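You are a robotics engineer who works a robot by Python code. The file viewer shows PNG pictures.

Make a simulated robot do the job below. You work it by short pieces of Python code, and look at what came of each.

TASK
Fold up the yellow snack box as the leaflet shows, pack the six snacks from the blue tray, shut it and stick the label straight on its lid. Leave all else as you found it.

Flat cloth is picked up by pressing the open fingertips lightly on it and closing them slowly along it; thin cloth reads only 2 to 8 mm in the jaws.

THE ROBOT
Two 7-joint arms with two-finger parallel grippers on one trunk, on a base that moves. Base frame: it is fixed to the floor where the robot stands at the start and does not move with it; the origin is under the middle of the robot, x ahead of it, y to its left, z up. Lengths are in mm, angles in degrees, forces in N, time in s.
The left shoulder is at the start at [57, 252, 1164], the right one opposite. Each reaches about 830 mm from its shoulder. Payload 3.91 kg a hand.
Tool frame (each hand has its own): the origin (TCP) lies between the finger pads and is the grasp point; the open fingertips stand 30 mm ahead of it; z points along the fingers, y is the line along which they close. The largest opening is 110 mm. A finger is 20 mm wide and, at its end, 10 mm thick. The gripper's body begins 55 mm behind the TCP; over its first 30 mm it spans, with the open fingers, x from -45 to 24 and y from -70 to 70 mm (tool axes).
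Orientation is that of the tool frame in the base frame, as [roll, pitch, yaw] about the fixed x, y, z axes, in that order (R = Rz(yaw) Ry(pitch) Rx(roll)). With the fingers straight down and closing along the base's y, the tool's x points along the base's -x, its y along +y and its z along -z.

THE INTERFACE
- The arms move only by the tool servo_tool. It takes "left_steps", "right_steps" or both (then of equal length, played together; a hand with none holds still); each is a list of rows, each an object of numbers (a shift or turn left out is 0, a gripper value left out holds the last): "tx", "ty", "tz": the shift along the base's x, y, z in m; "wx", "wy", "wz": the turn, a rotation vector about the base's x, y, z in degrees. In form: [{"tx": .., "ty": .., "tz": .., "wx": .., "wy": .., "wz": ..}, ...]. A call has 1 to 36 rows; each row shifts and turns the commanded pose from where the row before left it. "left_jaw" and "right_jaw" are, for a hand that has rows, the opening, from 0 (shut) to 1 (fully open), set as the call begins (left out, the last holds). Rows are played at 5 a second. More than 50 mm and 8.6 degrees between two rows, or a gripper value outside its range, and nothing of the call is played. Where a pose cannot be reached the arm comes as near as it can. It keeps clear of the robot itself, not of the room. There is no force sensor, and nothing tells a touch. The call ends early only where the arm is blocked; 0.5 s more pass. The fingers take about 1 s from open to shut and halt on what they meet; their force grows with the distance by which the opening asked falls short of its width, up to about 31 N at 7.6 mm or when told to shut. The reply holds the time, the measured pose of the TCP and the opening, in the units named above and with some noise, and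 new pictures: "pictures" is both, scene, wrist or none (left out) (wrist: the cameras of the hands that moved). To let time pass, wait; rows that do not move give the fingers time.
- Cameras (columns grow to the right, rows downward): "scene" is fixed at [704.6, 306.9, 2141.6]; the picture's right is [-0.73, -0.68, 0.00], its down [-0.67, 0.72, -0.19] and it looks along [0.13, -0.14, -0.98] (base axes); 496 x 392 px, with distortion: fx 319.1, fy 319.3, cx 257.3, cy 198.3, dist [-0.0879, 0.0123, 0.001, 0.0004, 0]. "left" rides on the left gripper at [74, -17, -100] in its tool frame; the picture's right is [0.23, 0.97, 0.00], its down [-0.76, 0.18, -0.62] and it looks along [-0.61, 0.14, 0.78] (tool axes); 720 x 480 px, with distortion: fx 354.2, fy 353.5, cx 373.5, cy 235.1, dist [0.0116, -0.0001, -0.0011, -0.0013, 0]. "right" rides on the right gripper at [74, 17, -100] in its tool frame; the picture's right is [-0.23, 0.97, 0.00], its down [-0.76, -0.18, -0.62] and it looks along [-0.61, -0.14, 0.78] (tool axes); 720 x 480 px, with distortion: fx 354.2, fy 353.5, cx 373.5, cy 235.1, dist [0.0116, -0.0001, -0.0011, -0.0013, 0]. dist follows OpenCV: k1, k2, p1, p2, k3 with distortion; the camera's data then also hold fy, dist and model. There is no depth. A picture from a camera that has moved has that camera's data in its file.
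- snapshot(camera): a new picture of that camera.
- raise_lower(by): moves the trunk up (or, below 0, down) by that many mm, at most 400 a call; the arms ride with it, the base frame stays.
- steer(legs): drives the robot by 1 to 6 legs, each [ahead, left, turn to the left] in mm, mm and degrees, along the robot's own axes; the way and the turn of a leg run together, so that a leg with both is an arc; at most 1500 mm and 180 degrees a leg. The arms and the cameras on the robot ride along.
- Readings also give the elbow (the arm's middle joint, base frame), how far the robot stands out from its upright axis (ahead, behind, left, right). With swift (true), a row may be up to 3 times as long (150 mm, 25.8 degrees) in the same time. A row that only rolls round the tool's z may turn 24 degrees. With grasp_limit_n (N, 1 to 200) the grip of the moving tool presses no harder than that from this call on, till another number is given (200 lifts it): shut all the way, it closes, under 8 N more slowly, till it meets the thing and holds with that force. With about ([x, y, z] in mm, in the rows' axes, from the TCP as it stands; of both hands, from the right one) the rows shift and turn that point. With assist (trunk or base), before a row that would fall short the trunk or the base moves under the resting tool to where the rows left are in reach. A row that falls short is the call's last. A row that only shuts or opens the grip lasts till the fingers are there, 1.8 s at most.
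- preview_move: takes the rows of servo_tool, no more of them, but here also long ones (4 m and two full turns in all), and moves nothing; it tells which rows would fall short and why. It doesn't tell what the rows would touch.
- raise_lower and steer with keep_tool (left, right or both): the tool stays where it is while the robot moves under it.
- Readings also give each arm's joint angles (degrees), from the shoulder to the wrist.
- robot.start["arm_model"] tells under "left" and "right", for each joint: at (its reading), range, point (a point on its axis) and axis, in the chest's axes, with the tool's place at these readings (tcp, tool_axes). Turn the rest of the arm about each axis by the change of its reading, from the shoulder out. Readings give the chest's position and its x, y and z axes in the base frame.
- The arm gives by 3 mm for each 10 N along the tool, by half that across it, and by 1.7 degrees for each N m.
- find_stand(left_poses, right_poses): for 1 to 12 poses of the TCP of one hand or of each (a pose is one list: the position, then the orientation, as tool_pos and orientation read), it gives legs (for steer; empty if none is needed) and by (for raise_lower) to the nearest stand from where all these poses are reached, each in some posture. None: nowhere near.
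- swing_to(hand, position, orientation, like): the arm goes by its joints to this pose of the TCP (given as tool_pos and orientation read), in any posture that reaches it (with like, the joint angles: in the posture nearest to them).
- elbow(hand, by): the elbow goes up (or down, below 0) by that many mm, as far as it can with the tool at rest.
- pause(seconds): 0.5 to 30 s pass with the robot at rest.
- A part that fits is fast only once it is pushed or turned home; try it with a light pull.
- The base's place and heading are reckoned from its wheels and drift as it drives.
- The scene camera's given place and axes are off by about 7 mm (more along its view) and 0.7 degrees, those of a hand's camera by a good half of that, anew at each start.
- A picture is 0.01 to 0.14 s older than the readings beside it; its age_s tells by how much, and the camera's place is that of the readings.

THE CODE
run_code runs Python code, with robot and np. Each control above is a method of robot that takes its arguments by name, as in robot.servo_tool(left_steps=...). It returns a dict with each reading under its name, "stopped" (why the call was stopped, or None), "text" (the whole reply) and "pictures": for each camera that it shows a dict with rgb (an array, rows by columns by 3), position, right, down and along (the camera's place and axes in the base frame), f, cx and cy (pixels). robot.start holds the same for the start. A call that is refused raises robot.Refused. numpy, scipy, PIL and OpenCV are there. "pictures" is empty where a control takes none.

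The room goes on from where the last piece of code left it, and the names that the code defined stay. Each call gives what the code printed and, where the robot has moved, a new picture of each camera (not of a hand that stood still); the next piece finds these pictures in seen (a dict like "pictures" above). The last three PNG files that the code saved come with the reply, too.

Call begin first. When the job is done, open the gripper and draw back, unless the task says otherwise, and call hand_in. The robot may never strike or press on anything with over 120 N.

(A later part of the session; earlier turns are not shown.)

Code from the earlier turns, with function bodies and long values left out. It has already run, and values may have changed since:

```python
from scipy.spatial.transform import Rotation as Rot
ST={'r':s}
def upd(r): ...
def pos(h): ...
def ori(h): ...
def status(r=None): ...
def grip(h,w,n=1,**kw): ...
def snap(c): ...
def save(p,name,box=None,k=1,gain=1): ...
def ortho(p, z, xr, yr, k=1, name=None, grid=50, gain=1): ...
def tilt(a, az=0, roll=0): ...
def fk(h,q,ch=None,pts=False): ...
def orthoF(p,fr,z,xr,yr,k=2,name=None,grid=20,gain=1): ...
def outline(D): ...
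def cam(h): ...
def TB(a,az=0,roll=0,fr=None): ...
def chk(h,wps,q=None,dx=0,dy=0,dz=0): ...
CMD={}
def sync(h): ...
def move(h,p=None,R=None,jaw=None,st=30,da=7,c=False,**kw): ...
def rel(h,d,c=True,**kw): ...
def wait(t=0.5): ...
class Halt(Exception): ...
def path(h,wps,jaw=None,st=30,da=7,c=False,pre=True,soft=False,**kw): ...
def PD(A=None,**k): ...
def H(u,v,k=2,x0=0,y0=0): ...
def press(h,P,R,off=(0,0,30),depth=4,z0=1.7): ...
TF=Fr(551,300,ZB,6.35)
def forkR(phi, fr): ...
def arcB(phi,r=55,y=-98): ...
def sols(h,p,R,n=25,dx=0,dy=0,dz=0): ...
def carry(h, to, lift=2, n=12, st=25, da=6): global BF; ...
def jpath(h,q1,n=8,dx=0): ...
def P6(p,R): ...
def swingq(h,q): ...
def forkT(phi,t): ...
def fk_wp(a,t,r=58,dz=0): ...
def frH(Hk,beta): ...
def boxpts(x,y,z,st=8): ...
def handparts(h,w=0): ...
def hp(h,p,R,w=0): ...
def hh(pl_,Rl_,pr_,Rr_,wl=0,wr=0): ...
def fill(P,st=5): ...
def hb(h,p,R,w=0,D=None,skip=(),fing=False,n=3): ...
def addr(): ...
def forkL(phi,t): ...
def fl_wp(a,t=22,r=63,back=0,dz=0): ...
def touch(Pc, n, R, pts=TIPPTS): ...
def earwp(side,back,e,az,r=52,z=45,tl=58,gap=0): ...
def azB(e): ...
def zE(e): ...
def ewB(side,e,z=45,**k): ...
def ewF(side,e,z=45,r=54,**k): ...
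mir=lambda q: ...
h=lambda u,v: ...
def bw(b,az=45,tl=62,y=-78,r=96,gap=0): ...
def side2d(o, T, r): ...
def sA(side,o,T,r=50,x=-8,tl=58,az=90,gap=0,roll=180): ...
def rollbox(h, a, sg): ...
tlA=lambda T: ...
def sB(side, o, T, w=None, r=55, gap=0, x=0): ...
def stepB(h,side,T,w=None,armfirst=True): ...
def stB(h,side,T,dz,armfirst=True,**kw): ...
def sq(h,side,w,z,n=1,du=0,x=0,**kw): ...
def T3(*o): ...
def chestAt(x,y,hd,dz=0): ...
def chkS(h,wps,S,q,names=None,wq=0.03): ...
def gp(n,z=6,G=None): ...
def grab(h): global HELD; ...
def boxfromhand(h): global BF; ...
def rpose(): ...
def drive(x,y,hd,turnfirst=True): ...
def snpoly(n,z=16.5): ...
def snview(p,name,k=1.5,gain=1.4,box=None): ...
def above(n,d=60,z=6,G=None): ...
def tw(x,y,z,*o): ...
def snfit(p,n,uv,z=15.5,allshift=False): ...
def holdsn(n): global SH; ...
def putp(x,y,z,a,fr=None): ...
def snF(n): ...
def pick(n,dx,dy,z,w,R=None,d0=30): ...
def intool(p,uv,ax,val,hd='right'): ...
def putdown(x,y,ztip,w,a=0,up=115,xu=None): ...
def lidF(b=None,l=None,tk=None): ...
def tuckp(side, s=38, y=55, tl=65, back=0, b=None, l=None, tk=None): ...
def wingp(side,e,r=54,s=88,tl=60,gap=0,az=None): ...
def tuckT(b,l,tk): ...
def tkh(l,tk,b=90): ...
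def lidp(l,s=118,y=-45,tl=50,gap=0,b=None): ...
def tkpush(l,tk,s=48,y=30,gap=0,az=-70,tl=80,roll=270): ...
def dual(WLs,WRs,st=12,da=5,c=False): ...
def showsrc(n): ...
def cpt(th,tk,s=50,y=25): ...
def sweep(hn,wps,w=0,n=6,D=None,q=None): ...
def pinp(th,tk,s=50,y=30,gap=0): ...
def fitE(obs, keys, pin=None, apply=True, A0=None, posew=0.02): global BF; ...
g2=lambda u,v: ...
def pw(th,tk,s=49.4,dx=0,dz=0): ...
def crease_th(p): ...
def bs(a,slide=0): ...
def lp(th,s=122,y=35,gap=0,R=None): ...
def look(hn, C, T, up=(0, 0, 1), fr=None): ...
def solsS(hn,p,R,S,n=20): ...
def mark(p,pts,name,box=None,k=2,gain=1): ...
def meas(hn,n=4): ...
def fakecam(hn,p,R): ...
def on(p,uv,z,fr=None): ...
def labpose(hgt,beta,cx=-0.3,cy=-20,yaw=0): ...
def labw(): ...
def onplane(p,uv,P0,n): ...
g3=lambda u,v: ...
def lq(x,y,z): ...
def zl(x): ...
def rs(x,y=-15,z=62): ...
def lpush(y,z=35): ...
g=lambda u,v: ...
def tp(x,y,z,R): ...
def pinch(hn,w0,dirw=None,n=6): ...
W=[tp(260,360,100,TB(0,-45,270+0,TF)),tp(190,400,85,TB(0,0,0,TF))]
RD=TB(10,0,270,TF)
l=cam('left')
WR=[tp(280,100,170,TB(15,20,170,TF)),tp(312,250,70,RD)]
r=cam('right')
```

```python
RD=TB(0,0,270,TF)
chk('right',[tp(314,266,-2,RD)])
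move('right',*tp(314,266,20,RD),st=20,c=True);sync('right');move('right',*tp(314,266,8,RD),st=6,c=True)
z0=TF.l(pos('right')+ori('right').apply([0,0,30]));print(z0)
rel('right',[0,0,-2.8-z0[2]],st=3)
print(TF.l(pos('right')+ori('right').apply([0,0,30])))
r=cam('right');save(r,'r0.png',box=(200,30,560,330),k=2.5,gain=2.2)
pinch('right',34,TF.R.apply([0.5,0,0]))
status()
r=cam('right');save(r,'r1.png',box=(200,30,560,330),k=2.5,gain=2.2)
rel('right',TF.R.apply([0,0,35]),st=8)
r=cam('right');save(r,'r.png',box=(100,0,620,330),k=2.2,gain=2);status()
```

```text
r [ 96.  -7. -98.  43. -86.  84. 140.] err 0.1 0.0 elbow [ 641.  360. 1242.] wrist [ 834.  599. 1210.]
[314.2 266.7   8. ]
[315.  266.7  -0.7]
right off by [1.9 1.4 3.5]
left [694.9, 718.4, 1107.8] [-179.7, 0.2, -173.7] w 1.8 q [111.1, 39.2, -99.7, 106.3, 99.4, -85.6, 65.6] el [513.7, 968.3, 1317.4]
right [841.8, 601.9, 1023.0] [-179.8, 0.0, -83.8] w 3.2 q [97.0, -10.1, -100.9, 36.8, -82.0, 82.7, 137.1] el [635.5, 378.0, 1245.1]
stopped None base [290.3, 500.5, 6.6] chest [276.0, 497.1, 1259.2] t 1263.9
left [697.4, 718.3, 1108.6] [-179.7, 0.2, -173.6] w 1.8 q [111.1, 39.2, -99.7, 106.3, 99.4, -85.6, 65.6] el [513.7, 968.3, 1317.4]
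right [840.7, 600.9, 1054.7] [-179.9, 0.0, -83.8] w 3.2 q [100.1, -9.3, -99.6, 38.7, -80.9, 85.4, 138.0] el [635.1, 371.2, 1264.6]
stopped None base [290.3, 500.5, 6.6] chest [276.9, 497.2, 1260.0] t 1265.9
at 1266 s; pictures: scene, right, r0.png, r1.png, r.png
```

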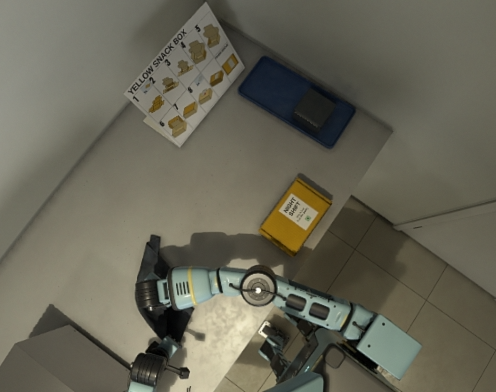

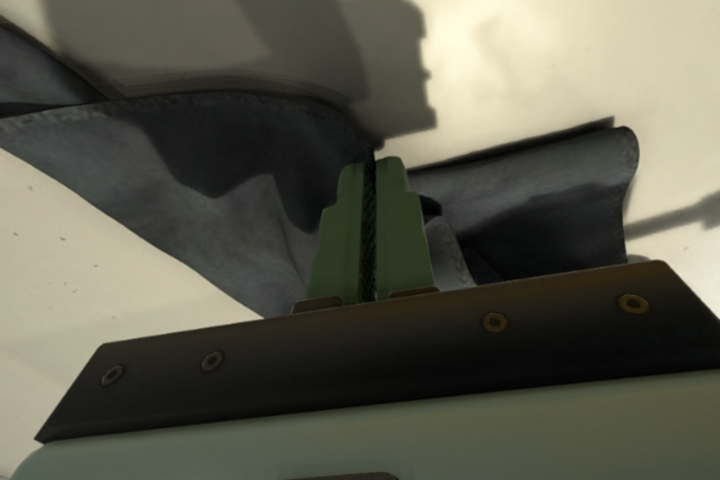

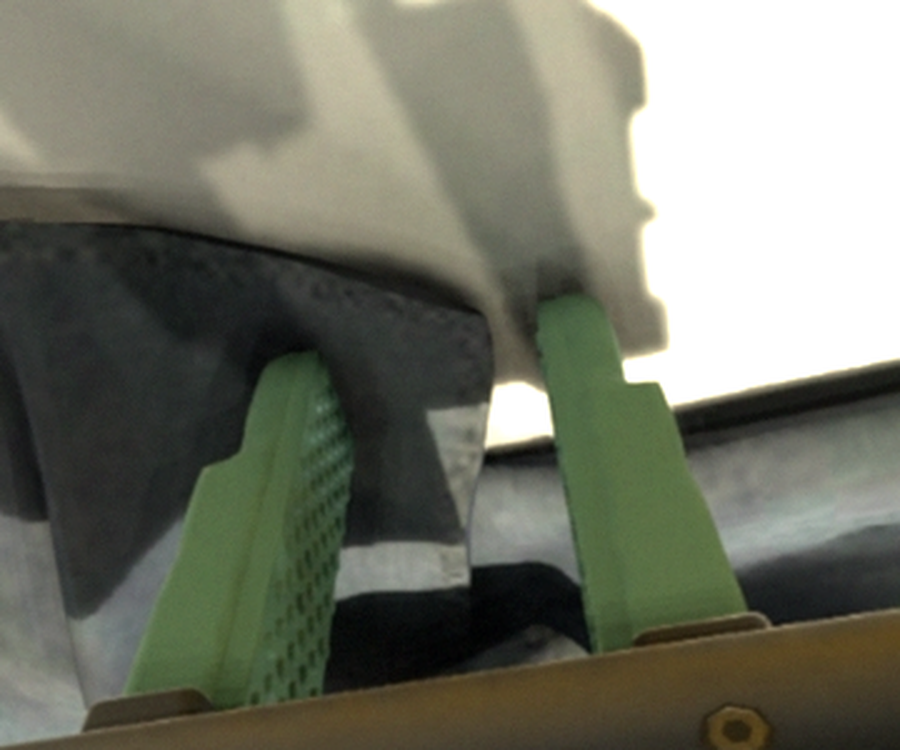

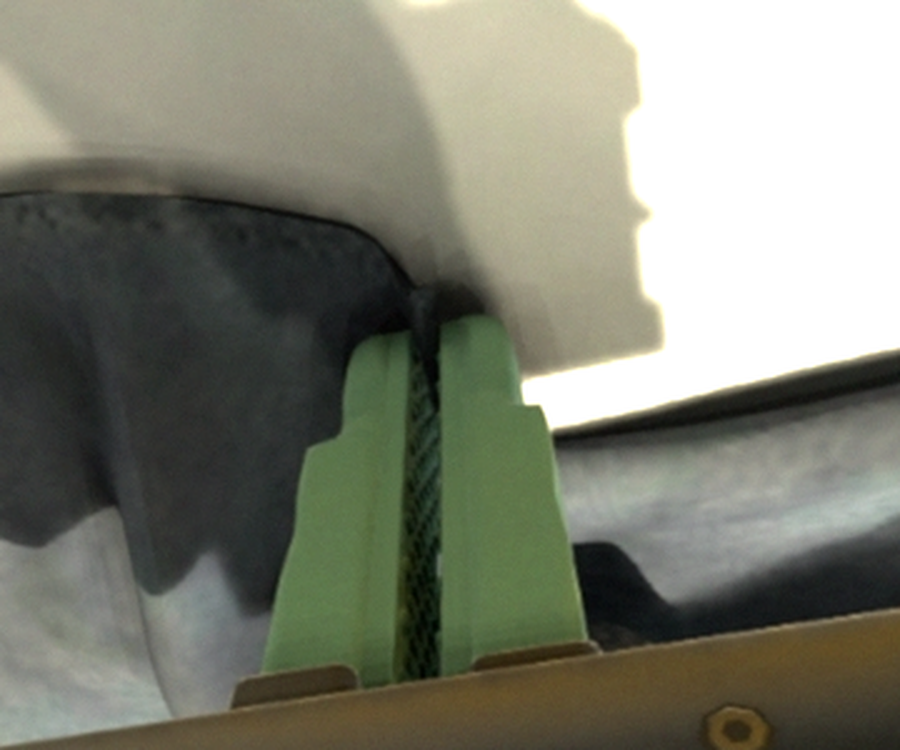

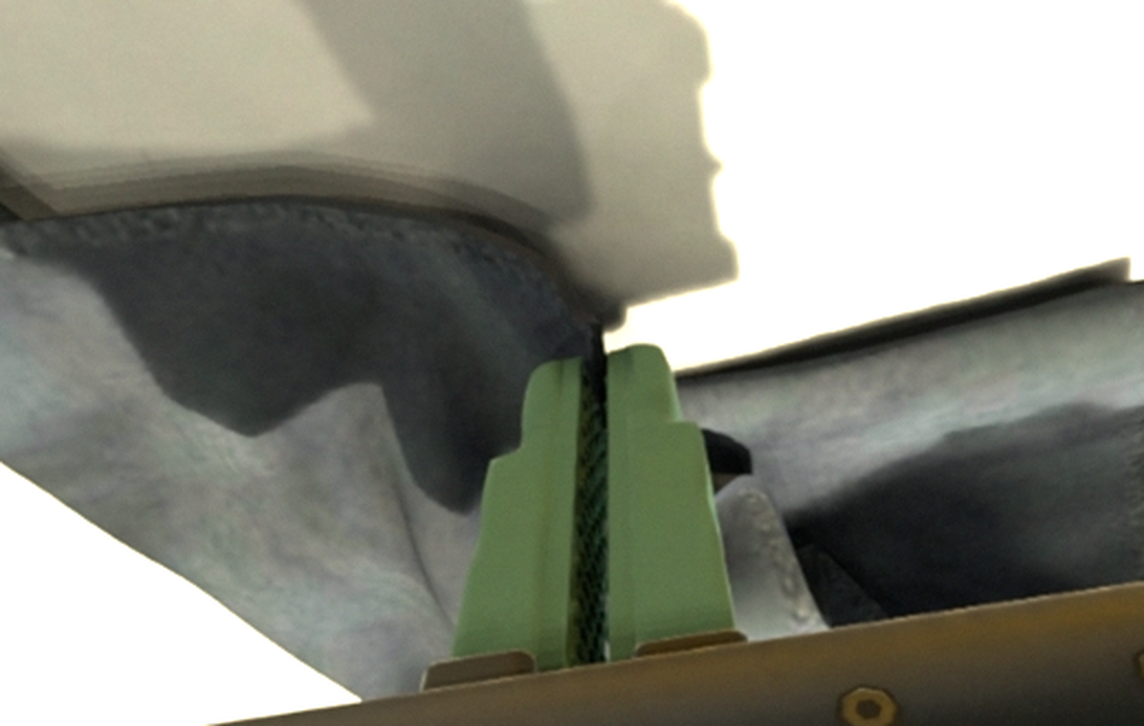

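```python
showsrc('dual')
WLs=[tp(180,390,170,TB(20,25,45,TF)),tp(150,370,280,TB(40,45,90,TF)),tp(140,350,410,TB(55,45,90,TF))]
WRs=[tp(320,245,160,TB(20,25,270,TF)),tp(305,215,280,TB(40,45,270,TF)),tp(297,193,410,TB(55,45,270,TF))]
S0=tuple(rpose())
chkS('left',WLs,S0,np.array(ST['r']['left_joint angles']));chkS('right',WRs,S0,np.array(ST['r']['right_joint angles']))
for a,b in zip(WLs,WRs): print(hh(*a,*b,0,0))
```

```text
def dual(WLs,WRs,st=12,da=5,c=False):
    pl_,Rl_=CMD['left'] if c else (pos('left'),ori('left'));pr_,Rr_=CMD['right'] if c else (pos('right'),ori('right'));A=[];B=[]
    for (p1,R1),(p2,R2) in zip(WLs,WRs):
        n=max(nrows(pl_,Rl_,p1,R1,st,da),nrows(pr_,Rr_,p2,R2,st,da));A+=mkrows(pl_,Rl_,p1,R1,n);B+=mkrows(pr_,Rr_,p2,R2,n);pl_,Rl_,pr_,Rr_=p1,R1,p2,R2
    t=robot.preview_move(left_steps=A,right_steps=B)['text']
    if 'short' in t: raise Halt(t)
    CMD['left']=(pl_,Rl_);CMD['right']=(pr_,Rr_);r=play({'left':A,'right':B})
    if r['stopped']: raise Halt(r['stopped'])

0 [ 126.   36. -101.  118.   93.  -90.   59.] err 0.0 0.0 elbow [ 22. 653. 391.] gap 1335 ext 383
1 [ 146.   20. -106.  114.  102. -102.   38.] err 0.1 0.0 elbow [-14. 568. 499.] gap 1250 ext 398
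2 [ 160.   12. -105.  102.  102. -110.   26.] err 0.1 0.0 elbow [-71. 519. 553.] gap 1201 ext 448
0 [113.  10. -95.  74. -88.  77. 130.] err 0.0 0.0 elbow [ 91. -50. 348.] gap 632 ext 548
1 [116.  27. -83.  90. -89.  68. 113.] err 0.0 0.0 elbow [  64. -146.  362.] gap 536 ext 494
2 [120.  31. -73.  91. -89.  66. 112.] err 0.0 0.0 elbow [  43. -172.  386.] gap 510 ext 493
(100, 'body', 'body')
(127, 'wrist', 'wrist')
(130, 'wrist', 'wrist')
at 1266 s; pictures: none, as the robot has not moved
```

```python
WLs=[tp(180,390,170,TB(25,20,40,TF)),tp(150,370,280,TB(52,30,75,TF))]
WRs=[tp(320,245,160,TB(20,25,270,TF)),tp(305,215,280,TB(40,45,270,TF))]
chkS('left',WLs,S0,np.array(ST['r']['left_joint angles']))
dual(WLs,WRs,st=16,da=5)
status()
s=snap('scene');save(s,'s.png',box=(60,180,300,392),k=4,gain=1.6)
```

```text
0 [ 126.   37. -101.  122.   87.  -89.   63.] err 0.1 0.0 elbow [ 19. 657. 391.] gap 1339 ext 364
1 [ 147.   22. -105.  127.   88. -100.   50.] err 0.1 0.0 elbow [-19. 580. 500.] gap 1262 ext 341
left [638.6, 672.3, 1291.0] [128.9, 11.8, 135.8] w 1.8 q [145.5, 22.7, -104.0, 127.6, 87.4, -101.2, 50.1] el [471.1, 877.3, 1488.5]
right [821.2, 533.3, 1295.7] [-139.8, -0.2, -38.5] w 3.2 q [117.7, 26.7, -86.4, 90.1, -86.7, 64.8, 112.9] el [628.3, 162.0, 1367.4]
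stopped None base [290.2, 500.5, 6.6] chest [275.9, 497.9, 1261.0] t 1270.2
at 1271 s; pictures: scene, right, left, s.png
```

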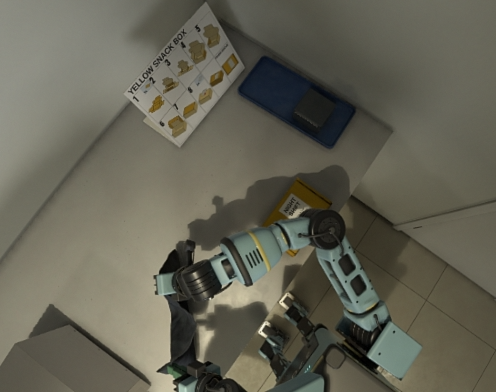

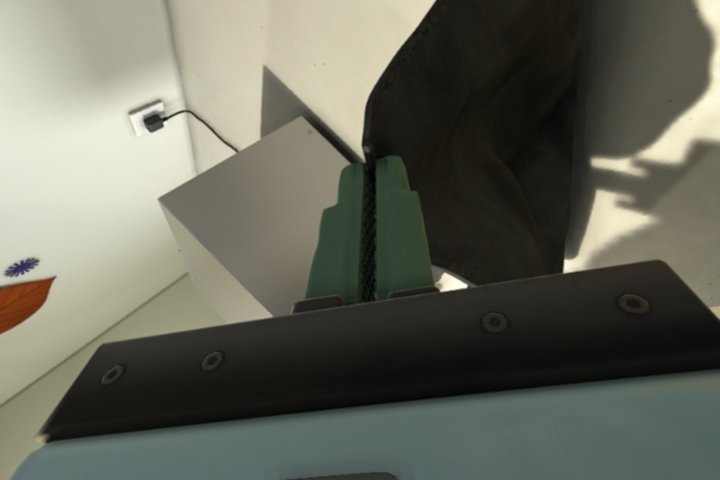

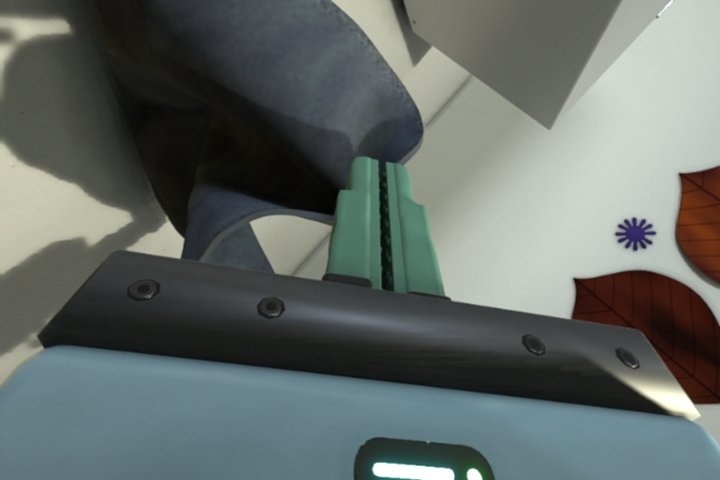

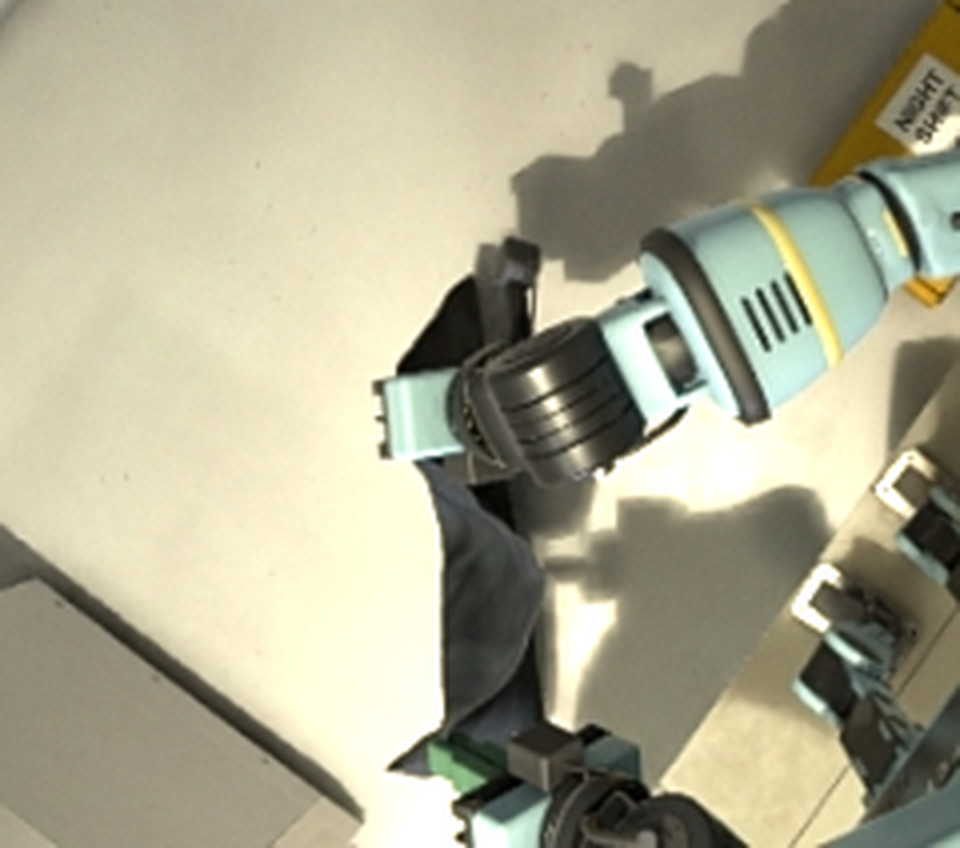

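```python
WLs=[tp(150,355,430,TB(68,30,78,TF))]
WRs=[tp(315,190,430,TB(58,45,270,TF))]
chkS('left',WLs,S0,np.array(ST['r']['left_joint angles']));chkS('right',WRs,S0,np.array(ST['r']['right_joint angles']))
dual(WLs,WRs,st=16,da=5);wait(1.5)
status()
s=snap('scene');save(s,'s.png',box=(60,180,300,392),k=4,gain=1.6)
l=cam('left');r=cam('right');save(l,'l.png',gain=2);save(r,'r.png',gain=2.5)
```

```text
0 [ 159.   18. -101.  115.   85. -108.   32.] err 0.1 0.0 elbow [-72. 557. 546.] gap 1239 ext 395
0 [121.  31. -73.  86. -88.  64. 109.] err 0.0 0.0 elbow [  43. -168.  389.] gap 514 ext 508
left [638.7, 652.4, 1433.3] [112.2, 11.0, 130.8] w 1.8 q [158.8, 18.1, -100.3, 115.2, 85.0, -108.4, 32.3] el [421.7, 844.3, 1536.3]
right [825.3, 503.2, 1438.0] [-122.5, 0.1, -38.7] w 3.2 q [124.4, 31.4, -77.7, 86.7, -84.7, 61.1, 109.2] el [607.1, 132.8, 1393.9]
stopped None base [290.3, 500.5, 6.6] chest [276.9, 497.9, 1259.2] t 1276.4
at 1279 s; pictures: scene, right, left, s.png, l.png, r.png
```

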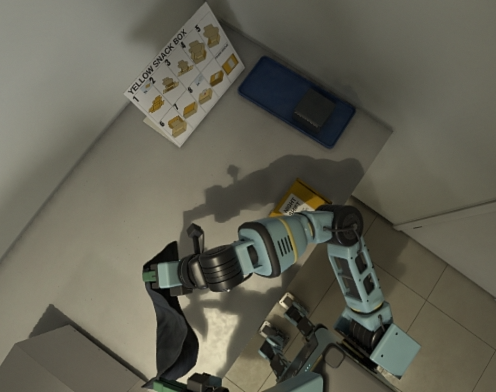

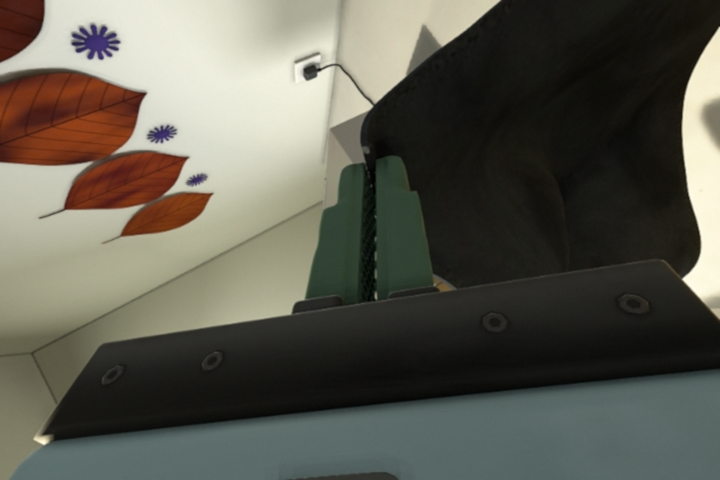

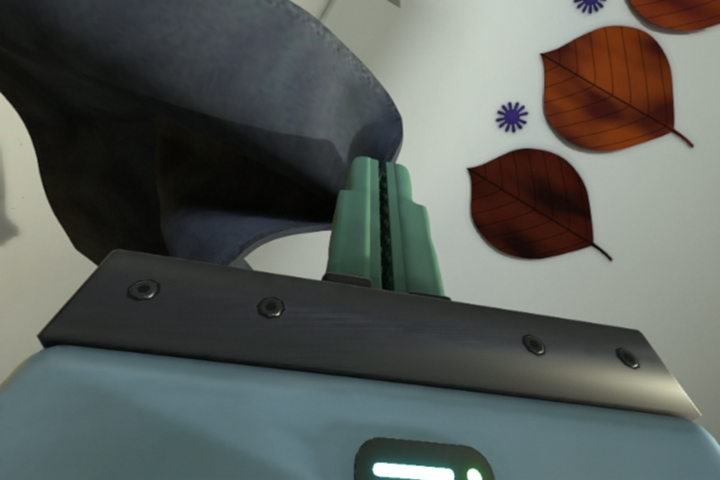

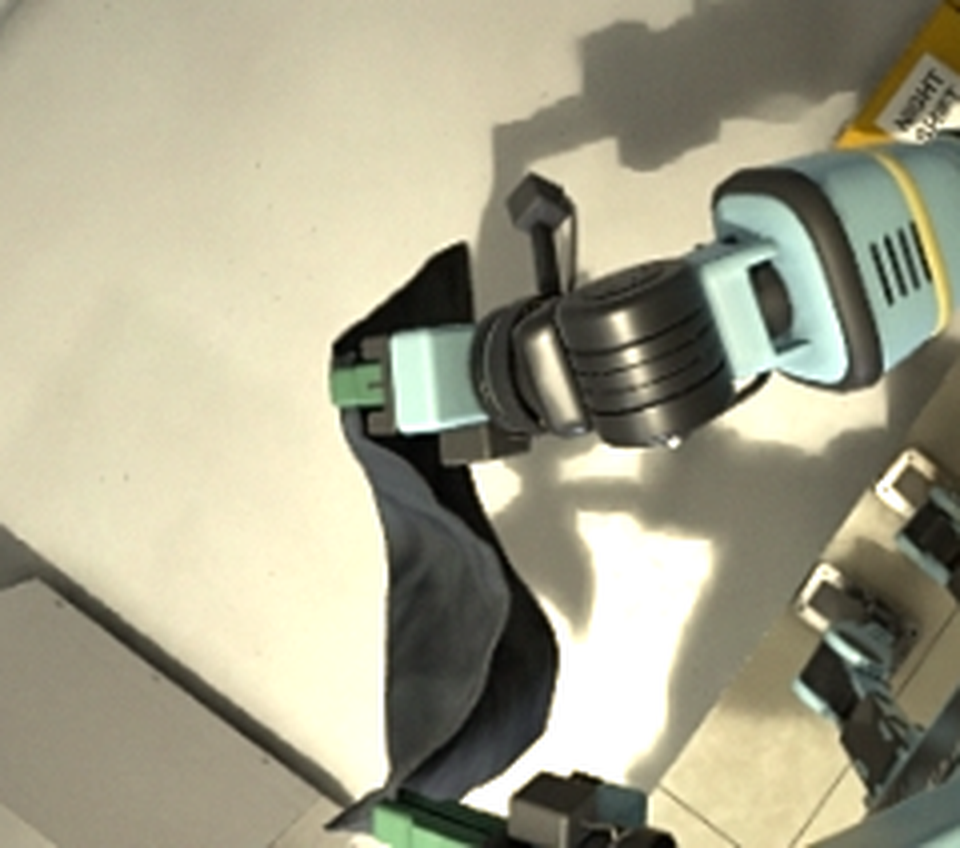

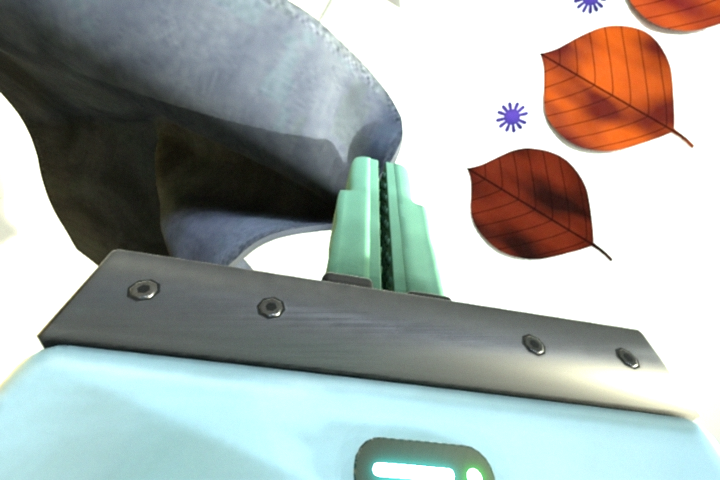

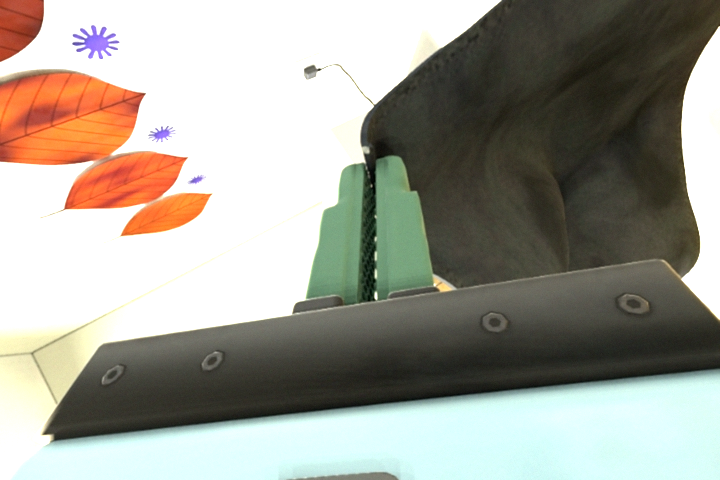

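```python
def mwclear(hn,q,S):
    P=fk(hn,q,chestAt(*S),True)[2];t=fk(hn,q,chestAt(*S),True)[0]
    pts=[TF.l(P[3]+(P[5]-P[3])*s) for s in np.linspace(0,1,8)]+[TF.l(P[5]+(t-P[5])*s) for s in np.linspace(0,0.7,4)]
    lo=np.array([150,585,-5]);hi=np.array([560,1100,285])
    return round(min(np.linalg.norm(np.maximum(0,np.maximum(lo-p,p-hi))) for p in pts))
def RLf(a): return TF.R*Rot.from_euler('x',a,degrees=True)*tilt(0,0,0)
def RRf(a): return TF.R*Rot.from_euler('x',a,degrees=True)*tilt(0,0,180)
print(RLf(30).apply([0,0,1]).round(2),RRf(30).as_matrix().round(2))
YZ=[(60,420),(85,350),(150,285),(235,200),(320,115),(400,45),(450,18),(476,8)]
aL=[-50,-45,-35,-20,-5,10,18,20];aR=[50,45,42,38,35,35,35,35]
WLs=[tp(125,y,z,RLf(a)) for (y,z),a in zip(YZ,aL)];WRs=[tp(372,y,z,RRf(a)) for (y,z),a in zip(YZ,aR)]
ML=tp(140,215,430,TF.R*Rot.from_euler('z',-20,degrees=True)*TF.R.inv()*RLf(-25)*Rot.from_euler('y',-20,degrees=True))
print(ML[1].apply([0,0,1]).round(2))
S1_=(-215,280,18)
ql=np.array(ST['r']['left_joint angles']);qr=np.array(ST['r']['right_joint angles'])
for hn,Ws,q in (('left',WLs,np.array([120,10,-70,70,110,-70,40.])),('right',WRs,qr)):
    for w in Ws:
        q=chkS(hn,[w],S1_,q);print('      mw',mwclear(hn,q,S1_))
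print([hh(*a,*b,0,0) for a,b in zip(WLs,WRs)])
```

```text
[-0.1  0.5 -0.9] [[ 1.   0.1 -0.1]
 [ 0.1 -0.9  0.5]
 [ 0.  -0.5 -0.9]]
[ 0.2 -0.5 -0.8]
0 [127. -19. -66.  59. 125. -68.  70.] err 0.2 0.0 elbow [  2. 476. 423.] gap 1158 ext 587
      mw 230
0 [121. -14. -70.  72. 120. -66.  73.] err 0.1 0.0 elbow [ 18. 509. 395.] gap 1191 ext 555
      mw 188
0 [116.  -6. -74.  83. 115. -72.  76.] err 0.1 0.0 elbow [ 25. 554. 375.] gap 1236 ext 521
      mw 157
0 [114.   1. -82.  93. 111. -78.  76.] err 0.0 0.0 elbow [ 22. 597. 359.] gap 1279 ext 485
      mw 142
0 [113.   6. -93. 100. 105. -82.  75.] err 0.0 0.0 elbow [ 17. 628. 346.] gap 1310 ext 457
      mw 124
0 [ 111.    9. -104.  104.   97.  -85.   75.] err 0.0 0.0 elbow [ 15. 641. 333.] gap 1323 ext 443
      mw 110
0 [ 111.   10. -110.  105.   93.  -88.   74.] err 0.0 0.0 elbow [ 12. 652. 326.] gap 1334 ext 438
      mw 102
0 [ 110.   13. -111.  106.   90.  -88.   73.] err 0.0 0.0 elbow [  7. 665. 321.] gap 1347 ext 434
      mw 98
0 [129.  54. -83.  51. -47. 104.  37.] err 0.2 0.0 elbow [ 123. -139.  381.] gap 543 ext 604
      mw 622
0 [123.  59. -85.  66. -49.  95.  39.] err 0.1 0.0 elbow [ 120. -160.  352.] gap 522 ext 570
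      mw 576
0 [115.  58. -83.  77. -54.  84.  44.] err 0.0 0.0 elbow [ 133. -151.  327.] gap 531 ext 539
      mw 497
0 [106.  51. -82.  83. -63.  74.  51.] err 0.0 0.0 elbow [ 161. -113.  299.] gap 569 ext 520
      mw 404
0 [ 97.  39. -83.  80. -73.  67.  56.] err 0.0 0.0 elbow [188. -52. 263.] gap 630 ext 528
      mw 315
0 [ 90.  27. -82.  71. -80.  61.  57.] err 0.0 0.0 elbow [198.  19. 224.] gap 701 ext 557
      mw 235
0 [ 88.  18. -82.  61. -82.  59.  55.] err 0.0 0.0 elbow [195.  71. 209.] gap 753 ext 582
      mw 185
0 [ 87.  13. -82.  55. -82.  59.  53.] err 0.0 0.0 elbow [191. 101. 204.] gap 783 ext 596
      mw 159
[(187, 'body', 'body'), (181, 'body', 'body'), (172, 'body', 'body'), (163, 'body', 'body'), (158, 'body', 'body'), (157, 'body', 'body'), (157, 'body', 'body'), (157, 'body', 'body')]
at 1279 s; pictures: none, as the robot has not moved
```

```python
def Rz(a): return Rot.from_euler('z',a,degrees=True)
ML1=tp(150,290,425,TB(55,0,40,TF)); MR1=tp(345,150,425,Rz(-32)*RRf(55))
ML2=tp(135,215,420,Rz(-22)*RLf(-30)*Rot.from_euler('y',-35,degrees=True)); MR2=tp(360,120,420,Rz(-22)*RRf(55))
ML2=tp(135,215,420,TB(48,-50,330,TF))
print(TF.R.inv().apply(ML1[1].apply([1,0,0])).round(2),TF.R.inv().apply(ML2[1].apply([1,0,0])).round(2))
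chkS('left',[ML1,ML2],S0,ql);chkS('right',[MR1,MR2],S0,qr)
print(hh(*ML1,*MR1,0,0),hh(*ML2,*MR2,0,0))
```

```text
[-0.4  0.6 -0.6] [-0.8  0.1 -0.6]
0 [147.  25. -84. 114.  87. -95.  48.] err 0.1 0.0 elbow [-31. 595. 503.] gap 1277 ext 400
1 [128.  28. -66. 108.  98. -77.  71.] err 0.0 0.0 elbow [ 26. 615. 426.] gap 1297 ext 425
0 [119.  30. -71.  69. -71.  69.  79.] err 0.0 0.0 elbow [  50. -164.  379.] gap 518 ext 560
1 [118.  28. -71.  55. -60.  77.  58.] err 0.0 0.0 elbow [  55. -152.  379.] gap 530 ext 595
(206, 'fing', 'body') (208, 'fing', 'body')
at 1279 s; pictures: none, as the robot has not moved
```

```python
ML1=tp(145,290,405,Rz(-38)*RLf(20)); MR1=tp(345,150,405,Rz(-35)*RRf(55))
ML2=tp(135,215,405,Rz(-22)*RLf(-35)); MR2=tp(362,120,405,Rz(-22)*RRf(55))
chkS('left',[ML1,ML2],S0,ql);chkS('right',[MR1,MR2],S0,qr)
print(hh(*ML1,*MR1,0,0),hh(*ML2,*MR2,0,0))
```

```text
0 [ 150.    8.  -99.   76.  122. -111.   25.] err 0.1 0.0 elbow [-26. 500. 525.] gap 1182 ext 541
1 [123.  17. -68.  75. 133. -96.  53.] err 0.1 0.0 elbow [ 57. 554. 411.] gap 1236 ext 546
0 [117.  32. -72.  75. -75.  66.  84.] err 0.0 0.0 elbow [  48. -175.  369.] gap 507 ext 544
1 [116.  29. -71.  57. -61.  75.  59.] err 0.0 0.0 elbow [  57. -158.  369.] gap 524 ext 590
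(157, 'body', 'body') (181, 'body', 'body')
at 1279 s; pictures: none, as the robot has not moved
```

```python
dual([ML1,ML2],[MR1,MR2],st=16,da=5)
status()
drive(-215,280,18)
status()
print(TF.l(pos('left')),TF.l(pos('right')))
S1_=tuple(rpose())
ql=np.array(ST['r']['left_joint angles']);qr=np.array(ST['r']['right_joint angles'])
YZ=[(85,405),(100,345),(160,280),(240,195),(322,113),(400,45),(450,18),(476,8)]
WLs=[tp(124,y,z,RLf(a)) for (y,z),a in zip(YZ,aL)];WRs=[tp(372,y,z,RRf(a)) for (y,z),a in zip(YZ,aR)]
for hn,Ws,q in (('left',WLs,ql),('right',WRs,qr)):
    for w in Ws:
        q=chkS(hn,[w],S1_,q,names=['mw %d'%mwclear(hn,q,S1_)])
```

```text
Traceback (most recent call last):
  File "code271", line 2, in <module>
    dual([ML1,ML2],[MR1,MR2],st=16,da=5)
    ~~~~^^^^^^^^^^^^^^^^^^^^^^^^^^^^^^^^
  File "code181", line 7, in dual
    if 'short' in t: raise Halt(t)
                     ^^^^^^^^^^^^^
Halt: left hand would fall short: row 2, 3, 4, 5, 6, 7, 8, 9, 10, 11, 12, 13, 14, 15, 16, 17, 18, 19, 20, 21, 22, 23 (row 2: the arm would meet the robot's body; short by 5.0 mm and 4.0 degrees; another posture of the arm reaches the last pose; with assist the robot looks for a place from which the rows are in reach)
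at 1279 s; pictures: scene
```

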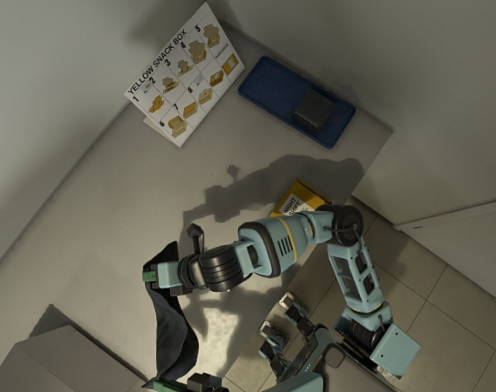

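```python
MLs=[tp(150,310,410,TB(58,10,58,TF)),tp(142,260,400,TB(38,-35,355,TF)),tp(135,215,400,Rz(-22)*RLf(-38))]
MRs=[tp(335,165,410,Rz(-38)*RRf(56)),tp(350,140,400,Rz(-30)*RRf(55)),tp(362,120,400,Rz(-22)*RRf(55))]
print([TF.R.inv().apply(m[1].apply([1,0,0])).round(2) for m in MLs])
chkS('left',MLs,S0,ql);chkS('right',MRs,S0,qr)
dual(MLs,MRs,st=16,da=5)
status()
```

```text
[array([-0.4,  0.8, -0.5]), array([-0.7,  0.4, -0.6]), array([-0.9,  0.4,  0. ])]
0 [150.  24. -89. 117.  85. -99.  40.] err 0.1 0.0 elbow [-40. 586. 515.] gap 1268 ext 387
1 [134.  30. -74. 107. 102. -86.  55.] err 0.0 0.0 elbow [  6. 620. 450.] gap 1302 ext 431
2 [119.  18. -64.  77. 131. -95.  55.] err 0.1 0.0 elbow [ 65. 559. 392.] gap 1241 ext 539
0 [118.  32. -72.  80. -79.  64.  92.] err 0.0 0.0 elbow [  47. -175.  373.] gap 507 ext 530
1 [115.  32. -70.  71. -70.  68.  75.] err 0.0 0.0 elbow [  51. -174.  362.] gap 508 ext 557
2 [116.  29. -71.  58. -61.  75.  59.] err 0.0 0.0 elbow [  56. -161.  366.] gap 521 ext 588
Traceback (most recent call last):
  File "code272", line 6, in <module>
    dual(MLs,MRs,st=16,da=5)
    ~~~~^^^^^^^^^^^^^^^^^^^^
  File "code181", line 7, in dual
    if 'short' in t: raise Halt(t)
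                     ^^^^^^^^^^^^^
Halt: left hand would fall short: row 3, 4, 5, 6, 7, 8, 9, 10, 11, 12, 13, 14, 15, 16, 17, 18, 19, 20, 21, 22, 23, 24, 25 (row 3: the arm would meet the robot's body; short by 5.0 mm and 3.0 degrees; another posture of the arm reaches the last pose; with assist the robot looks for a place from which the rows are in reach)
at 1279 s; pictures: scene
```

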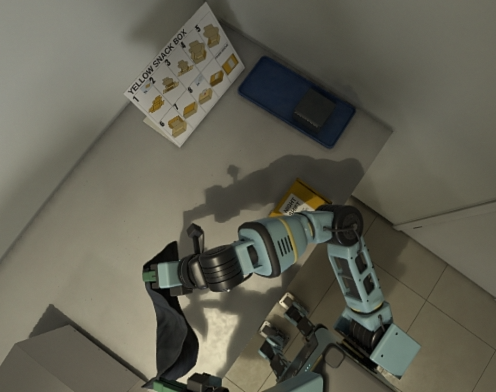

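```python
rr=upd(robot.elbow(hand='left',by=-90));print(rr['stopped']);sync('left');status()
ql=np.array(ST['r']['left_joint angles']);print(TF.l(np.array(ST['r']['left_elbow'])))
chkS('left',MLs,S0,ql)
try:
    dual(MLs,MRs,st=16,da=5)
except Halt as e: print(e)
status()
```

```text
None
left [638.6, 651.4, 1433.7] [112.3, 11.0, 130.8] w 1.8 q [153.5, 18.8, -95.2, 115.2, 81.8, -113.5, 31.7] el [443.0, 850.7, 1524.3]
right [825.5, 503.8, 1437.2] [-122.5, 0.1, -38.7] w 3.2 q [124.2, 31.3, -77.8, 86.7, -84.7, 60.9, 109.1] el [608.7, 137.3, 1394.8]
stopped None base [290.3, 500.5, 6.6] chest [276.8, 498.1, 1259.7] t 1279.3
[-46.4 559.3 531.8]
0 [150.  24. -89. 117.  85. -99.  40.] err 0.1 0.0 elbow [-39. 586. 514.] gap 1268 ext 387
1 [134.  29. -74. 107. 102. -86.  55.] err 0.0 0.0 elbow [  6. 620. 450.] gap 1302 ext 431
2 [119.  18. -64.  77. 130. -95.  55.] err 0.1 0.0 elbow [ 65. 559. 392.] gap 1241 ext 539
left [666.8, 544.8, 1415.4] [-142.1, -0.2, 164.2] w 1.8 q [123.4, 19.5, -70.9, 76.8, 135.9, -91.8, 52.2] el [544.2, 866.0, 1401.4]
right [890.4, 435.9, 1410.0] [-124.7, 0.1, -15.5] w 3.2 q [114.5, 29.2, -67.3, 59.5, -63.5, 75.8, 60.1] el [629.1, 145.7, 1350.9]
stopped None base [290.3, 500.5, 6.6] chest [278.1, 498.7, 1257.8] t 1285.6
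at 1286 s; pictures: scene, right, left
```

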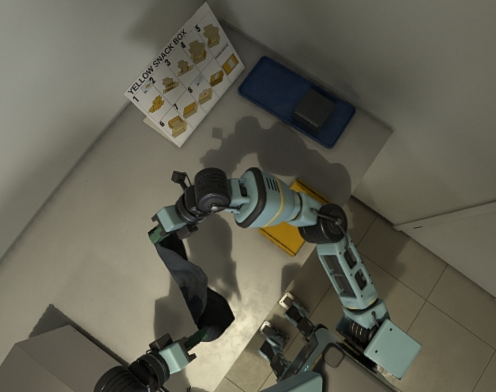

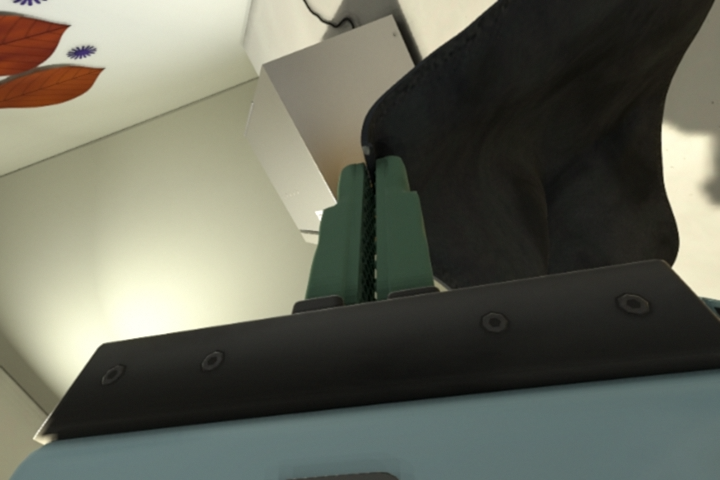

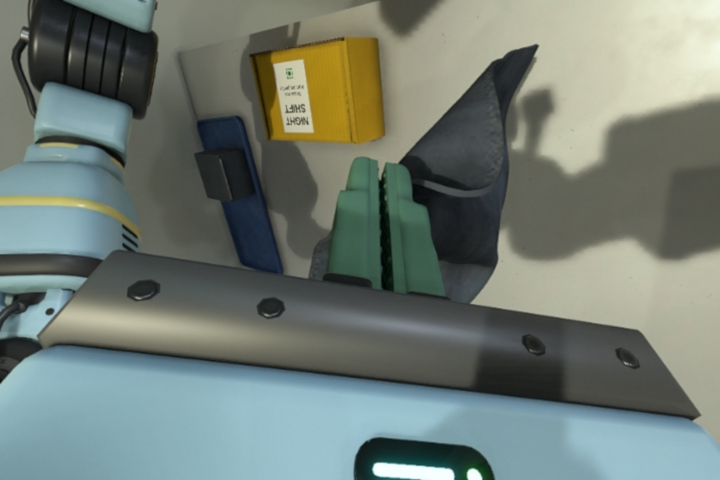

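```python
drive(-215,280,18)
status()
print(TF.l(pos('left')),TF.l(pos('right')))
S1_=tuple(rpose())
ql=np.array(ST['r']['left_joint angles']);qr=np.array(ST['r']['right_joint angles'])
YZ=[(85,405),(100,345),(160,280),(240,195),(322,113),(400,45),(450,18),(476,8)]
WLs=[tp(124,y,z,RLf(a)) for (y,z),a in zip(YZ,aL)];WRs=[tp(372,y,z,RRf(a)) for (y,z),a in zip(YZ,aR)]
for hn,Ws,q in (('left',WLs,ql),('right',WRs,qr)):
    for w in Ws:
        q=chkS(hn,[w],S1_,q,names=['mw %d'%mwclear(hn,q,S1_)])
```

```text
stopped None robot [-218.6  278.    18.5] gap 695
left [648.6, 711.5, 1416.1] [-142.1, 0.0, -177.7] w 1.8 q [123.3, 19.6, -70.9, 77.0, 135.8, -91.8, 52.1] el [434.3, 985.1, 1401.0]
right [896.4, 677.7, 1410.2] [-124.7, 0.0, 2.4] w 3.1 q [114.5, 29.1, -67.3, 59.4, -63.5, 75.8, 60.0] el [737.3, 322.2, 1351.7]
stopped None base [303.0, 552.1, 24.9] chest [293.9, 546.6, 1258.0] t 1289.9
[142.5 398.2 423.6] [385.1 337.2 417.7]
mw 225 [124. -14. -66.  66. 124. -67.  71.] err 0.2 0.0 elbow [  5. 505. 411.] gap 1187 ext 570
mw 208 [119. -12. -70.  74. 119. -67.  73.] err 0.1 0.0 elbow [ 16. 522. 388.] gap 1204 ext 547
mw 181 [115.  -5. -74.  84. 115. -72.  75.] err 0.1 0.0 elbow [ 19. 562. 369.] gap 1244 ext 517
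mw 157 [113.   2. -82.  93. 111. -78.  74.] err 0.0 0.0 elbow [ 16. 601. 355.] gap 1283 ext 485
mw 143 [112.   6. -93. 100. 105. -82.  74.] err 0.0 0.0 elbow [ 10. 628. 344.] gap 1310 ext 459
mw 127 [ 111.    8. -104.  103.   97.  -85.   74.] err 0.0 0.0 elbow [  9. 640. 332.] gap 1322 ext 447
mw 113 [ 110.   10. -109.  104.   93.  -88.   73.] err 0.0 0.0 elbow [  6. 650. 325.] gap 1332 ext 442
mw 106 [ 110.   12. -111.  105.   90.  -88.   72.] err 0.0 0.0 elbow [  1. 663. 320.] gap 1345 ext 437
mw 339 [126.  55. -81.  57. -48.  99.  39.] err 0.1 0.0 elbow [ 126. -142.  369.] gap 540 ext 592
mw 593 [122.  58. -84.  67. -50.  93.  40.] err 0.1 0.0 elbow [ 123. -156.  348.] gap 526 ext 567
mw 560 [114.  57. -83.  77. -55.  83.  45.] err 0.0 0.0 elbow [ 136. -147.  325.] gap 535 ext 538
mw 487 [105.  50. -82.  83. -64.  73.  51.] err 0.0 0.0 elbow [ 163. -110.  296.] gap 572 ext 521
mw 399 [ 97.  39. -83.  80. -73.  66.  56.] err 0.0 0.0 elbow [188. -50. 262.] gap 632 ext 530
mw 313 [ 90.  27. -82.  70. -80.  61.  56.] err 0.0 0.0 elbow [197.  20. 224.] gap 702 ext 559
mw 235 [ 88.  18. -82.  60. -82.  59.  55.] err 0.0 0.0 elbow [194.  72. 209.] gap 754 ext 584
mw 185 [ 87.  13. -82.  54. -82.  59.  53.] err 0.0 0.0 elbow [189. 102. 205.] gap 784 ext 598
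at 1290 s; pictures: scene, right, left
```

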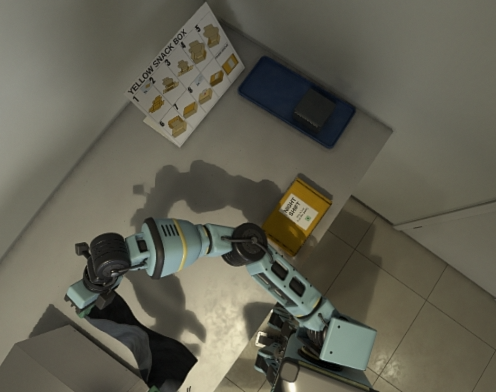

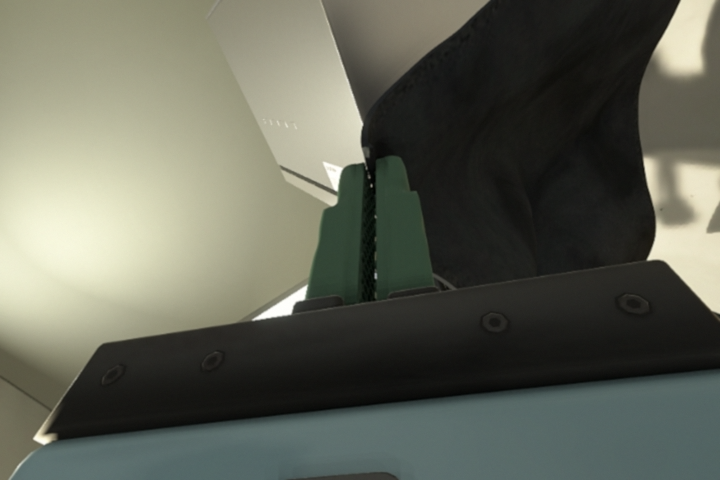

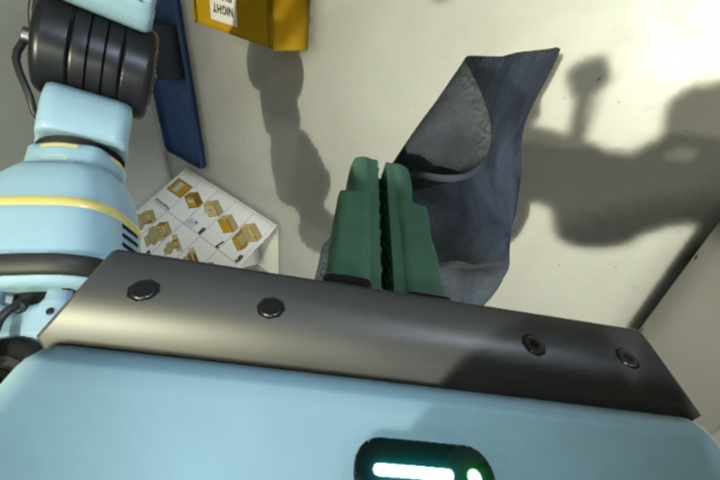

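```python
dual([tp(124,85,412,RLf(-50))],[tp(372,85,412,RRf(50))],st=16,da=5);wait(1.5)
l=cam('left');save(l,'l0.png',gain=1.5)
dual([tp(124,92,375,RLf(-47))]+WLs[1:4],[tp(372,92,375,RRf(47))]+WRs[1:4],st=14,da=5)
status()
l=cam('left');r=cam('right');save(l,'l.png',gain=1.5);save(r,'r.png',gain=1.8)
```

```text
left [647.1, 565.0, 1217.9] [-159.9, -0.3, -173.5] w 1.8 q [122.9, 2.6, -91.7, 93.8, 121.3, -69.0, 70.7] el [489.1, 901.1, 1394.9]
right [895.1, 560.0, 1212.5] [-141.8, -0.2, 6.4] w 3.1 q [99.3, 50.2, -72.9, 84.0, -68.4, 76.9, 53.0] el [731.9, 212.6, 1270.2]
stopped None base [303.0, 552.2, 24.9] chest [293.7, 546.2, 1259.8] t 1308.2
at 1310 s; pictures: scene, right, left, l0.png, l.png, r.png
```

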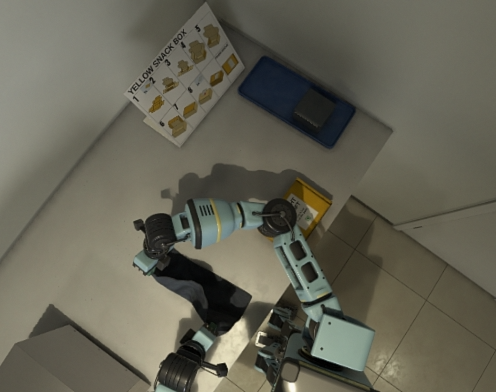

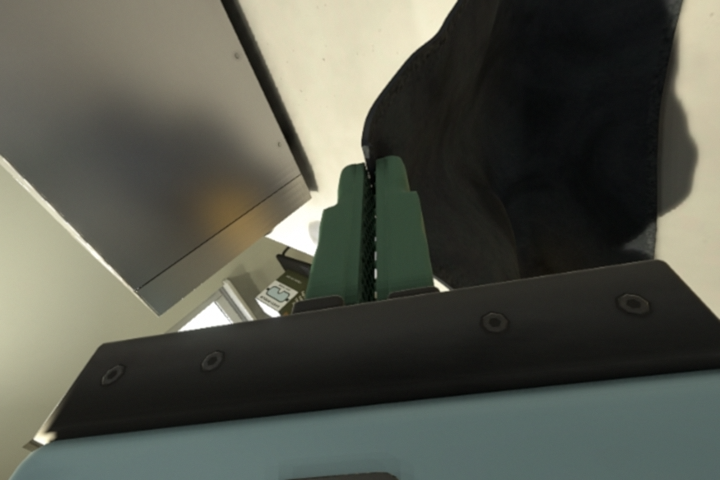

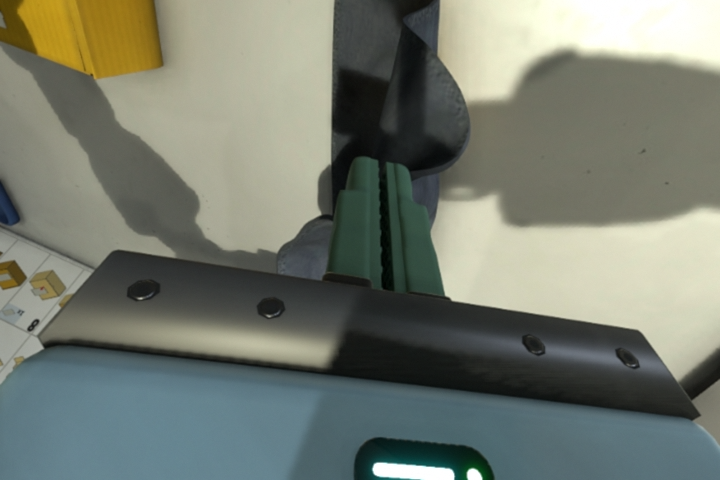

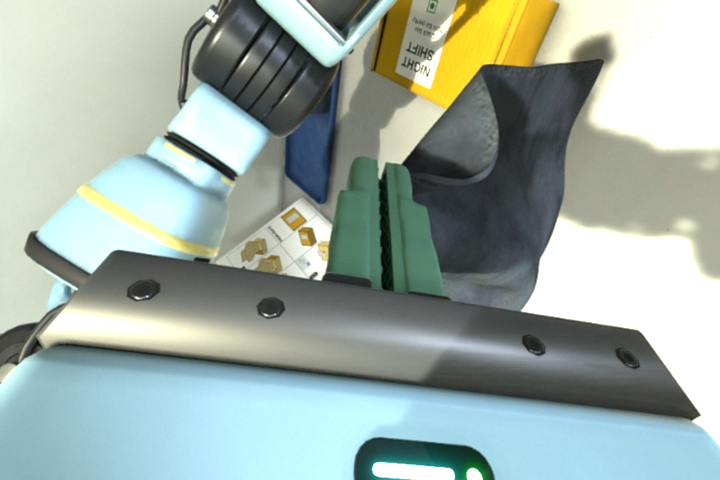

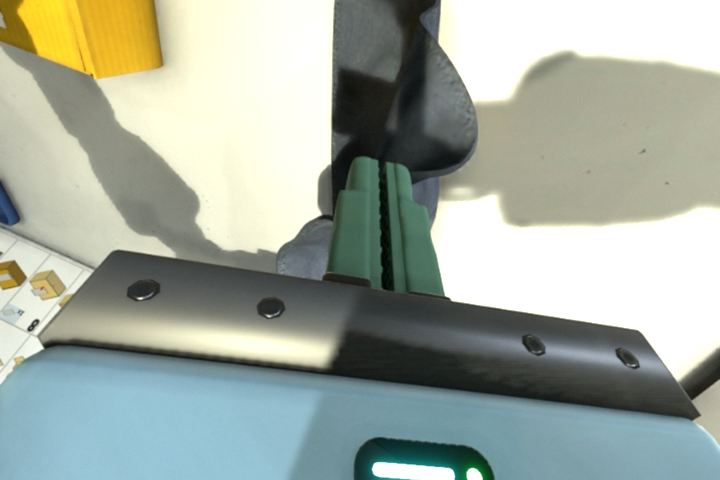

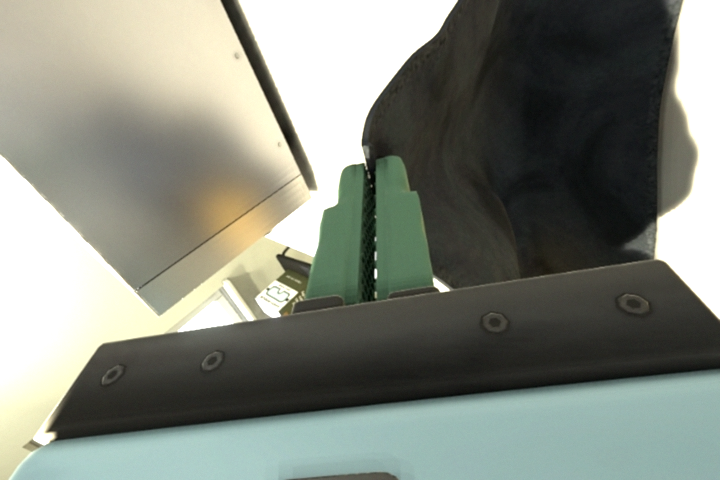

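```python
dual(WLs[4:6],WRs[4:6],st=12,da=5)
status();print(TF.l(np.array(ST['r']['left_elbow'])))
s=snap('scene');ortho(s,990,(500,1100),(300,950),k=1.6,name='o1.png',grid=50,gain=1.3)
l=cam('left');r=cam('right');save(l,'l.png',gain=1.5);save(r,'r.png',gain=1.8)
```

```text
left [628.7, 703.8, 1065.7] [169.9, 0.3, -173.8] w 1.8 q [122.3, 4.6, -114.5, 104.5, 106.2, -73.5, 73.0] el [491.1, 913.9, 1378.9]
right [880.7, 721.3, 1061.5] [-145.3, 0.1, 6.3] w 3.1 q [89.3, 27.4, -80.6, 71.2, -81.2, 62.1, 57.2] el [750.8, 341.7, 1210.1]
stopped None base [303.0, 552.2, 24.9] chest [294.6, 548.8, 1259.2] t 1314.6
[  8.4 616.8 386.4]
at 1316 s; pictures: scene, right, left, o1.png, l.png, r.png
```

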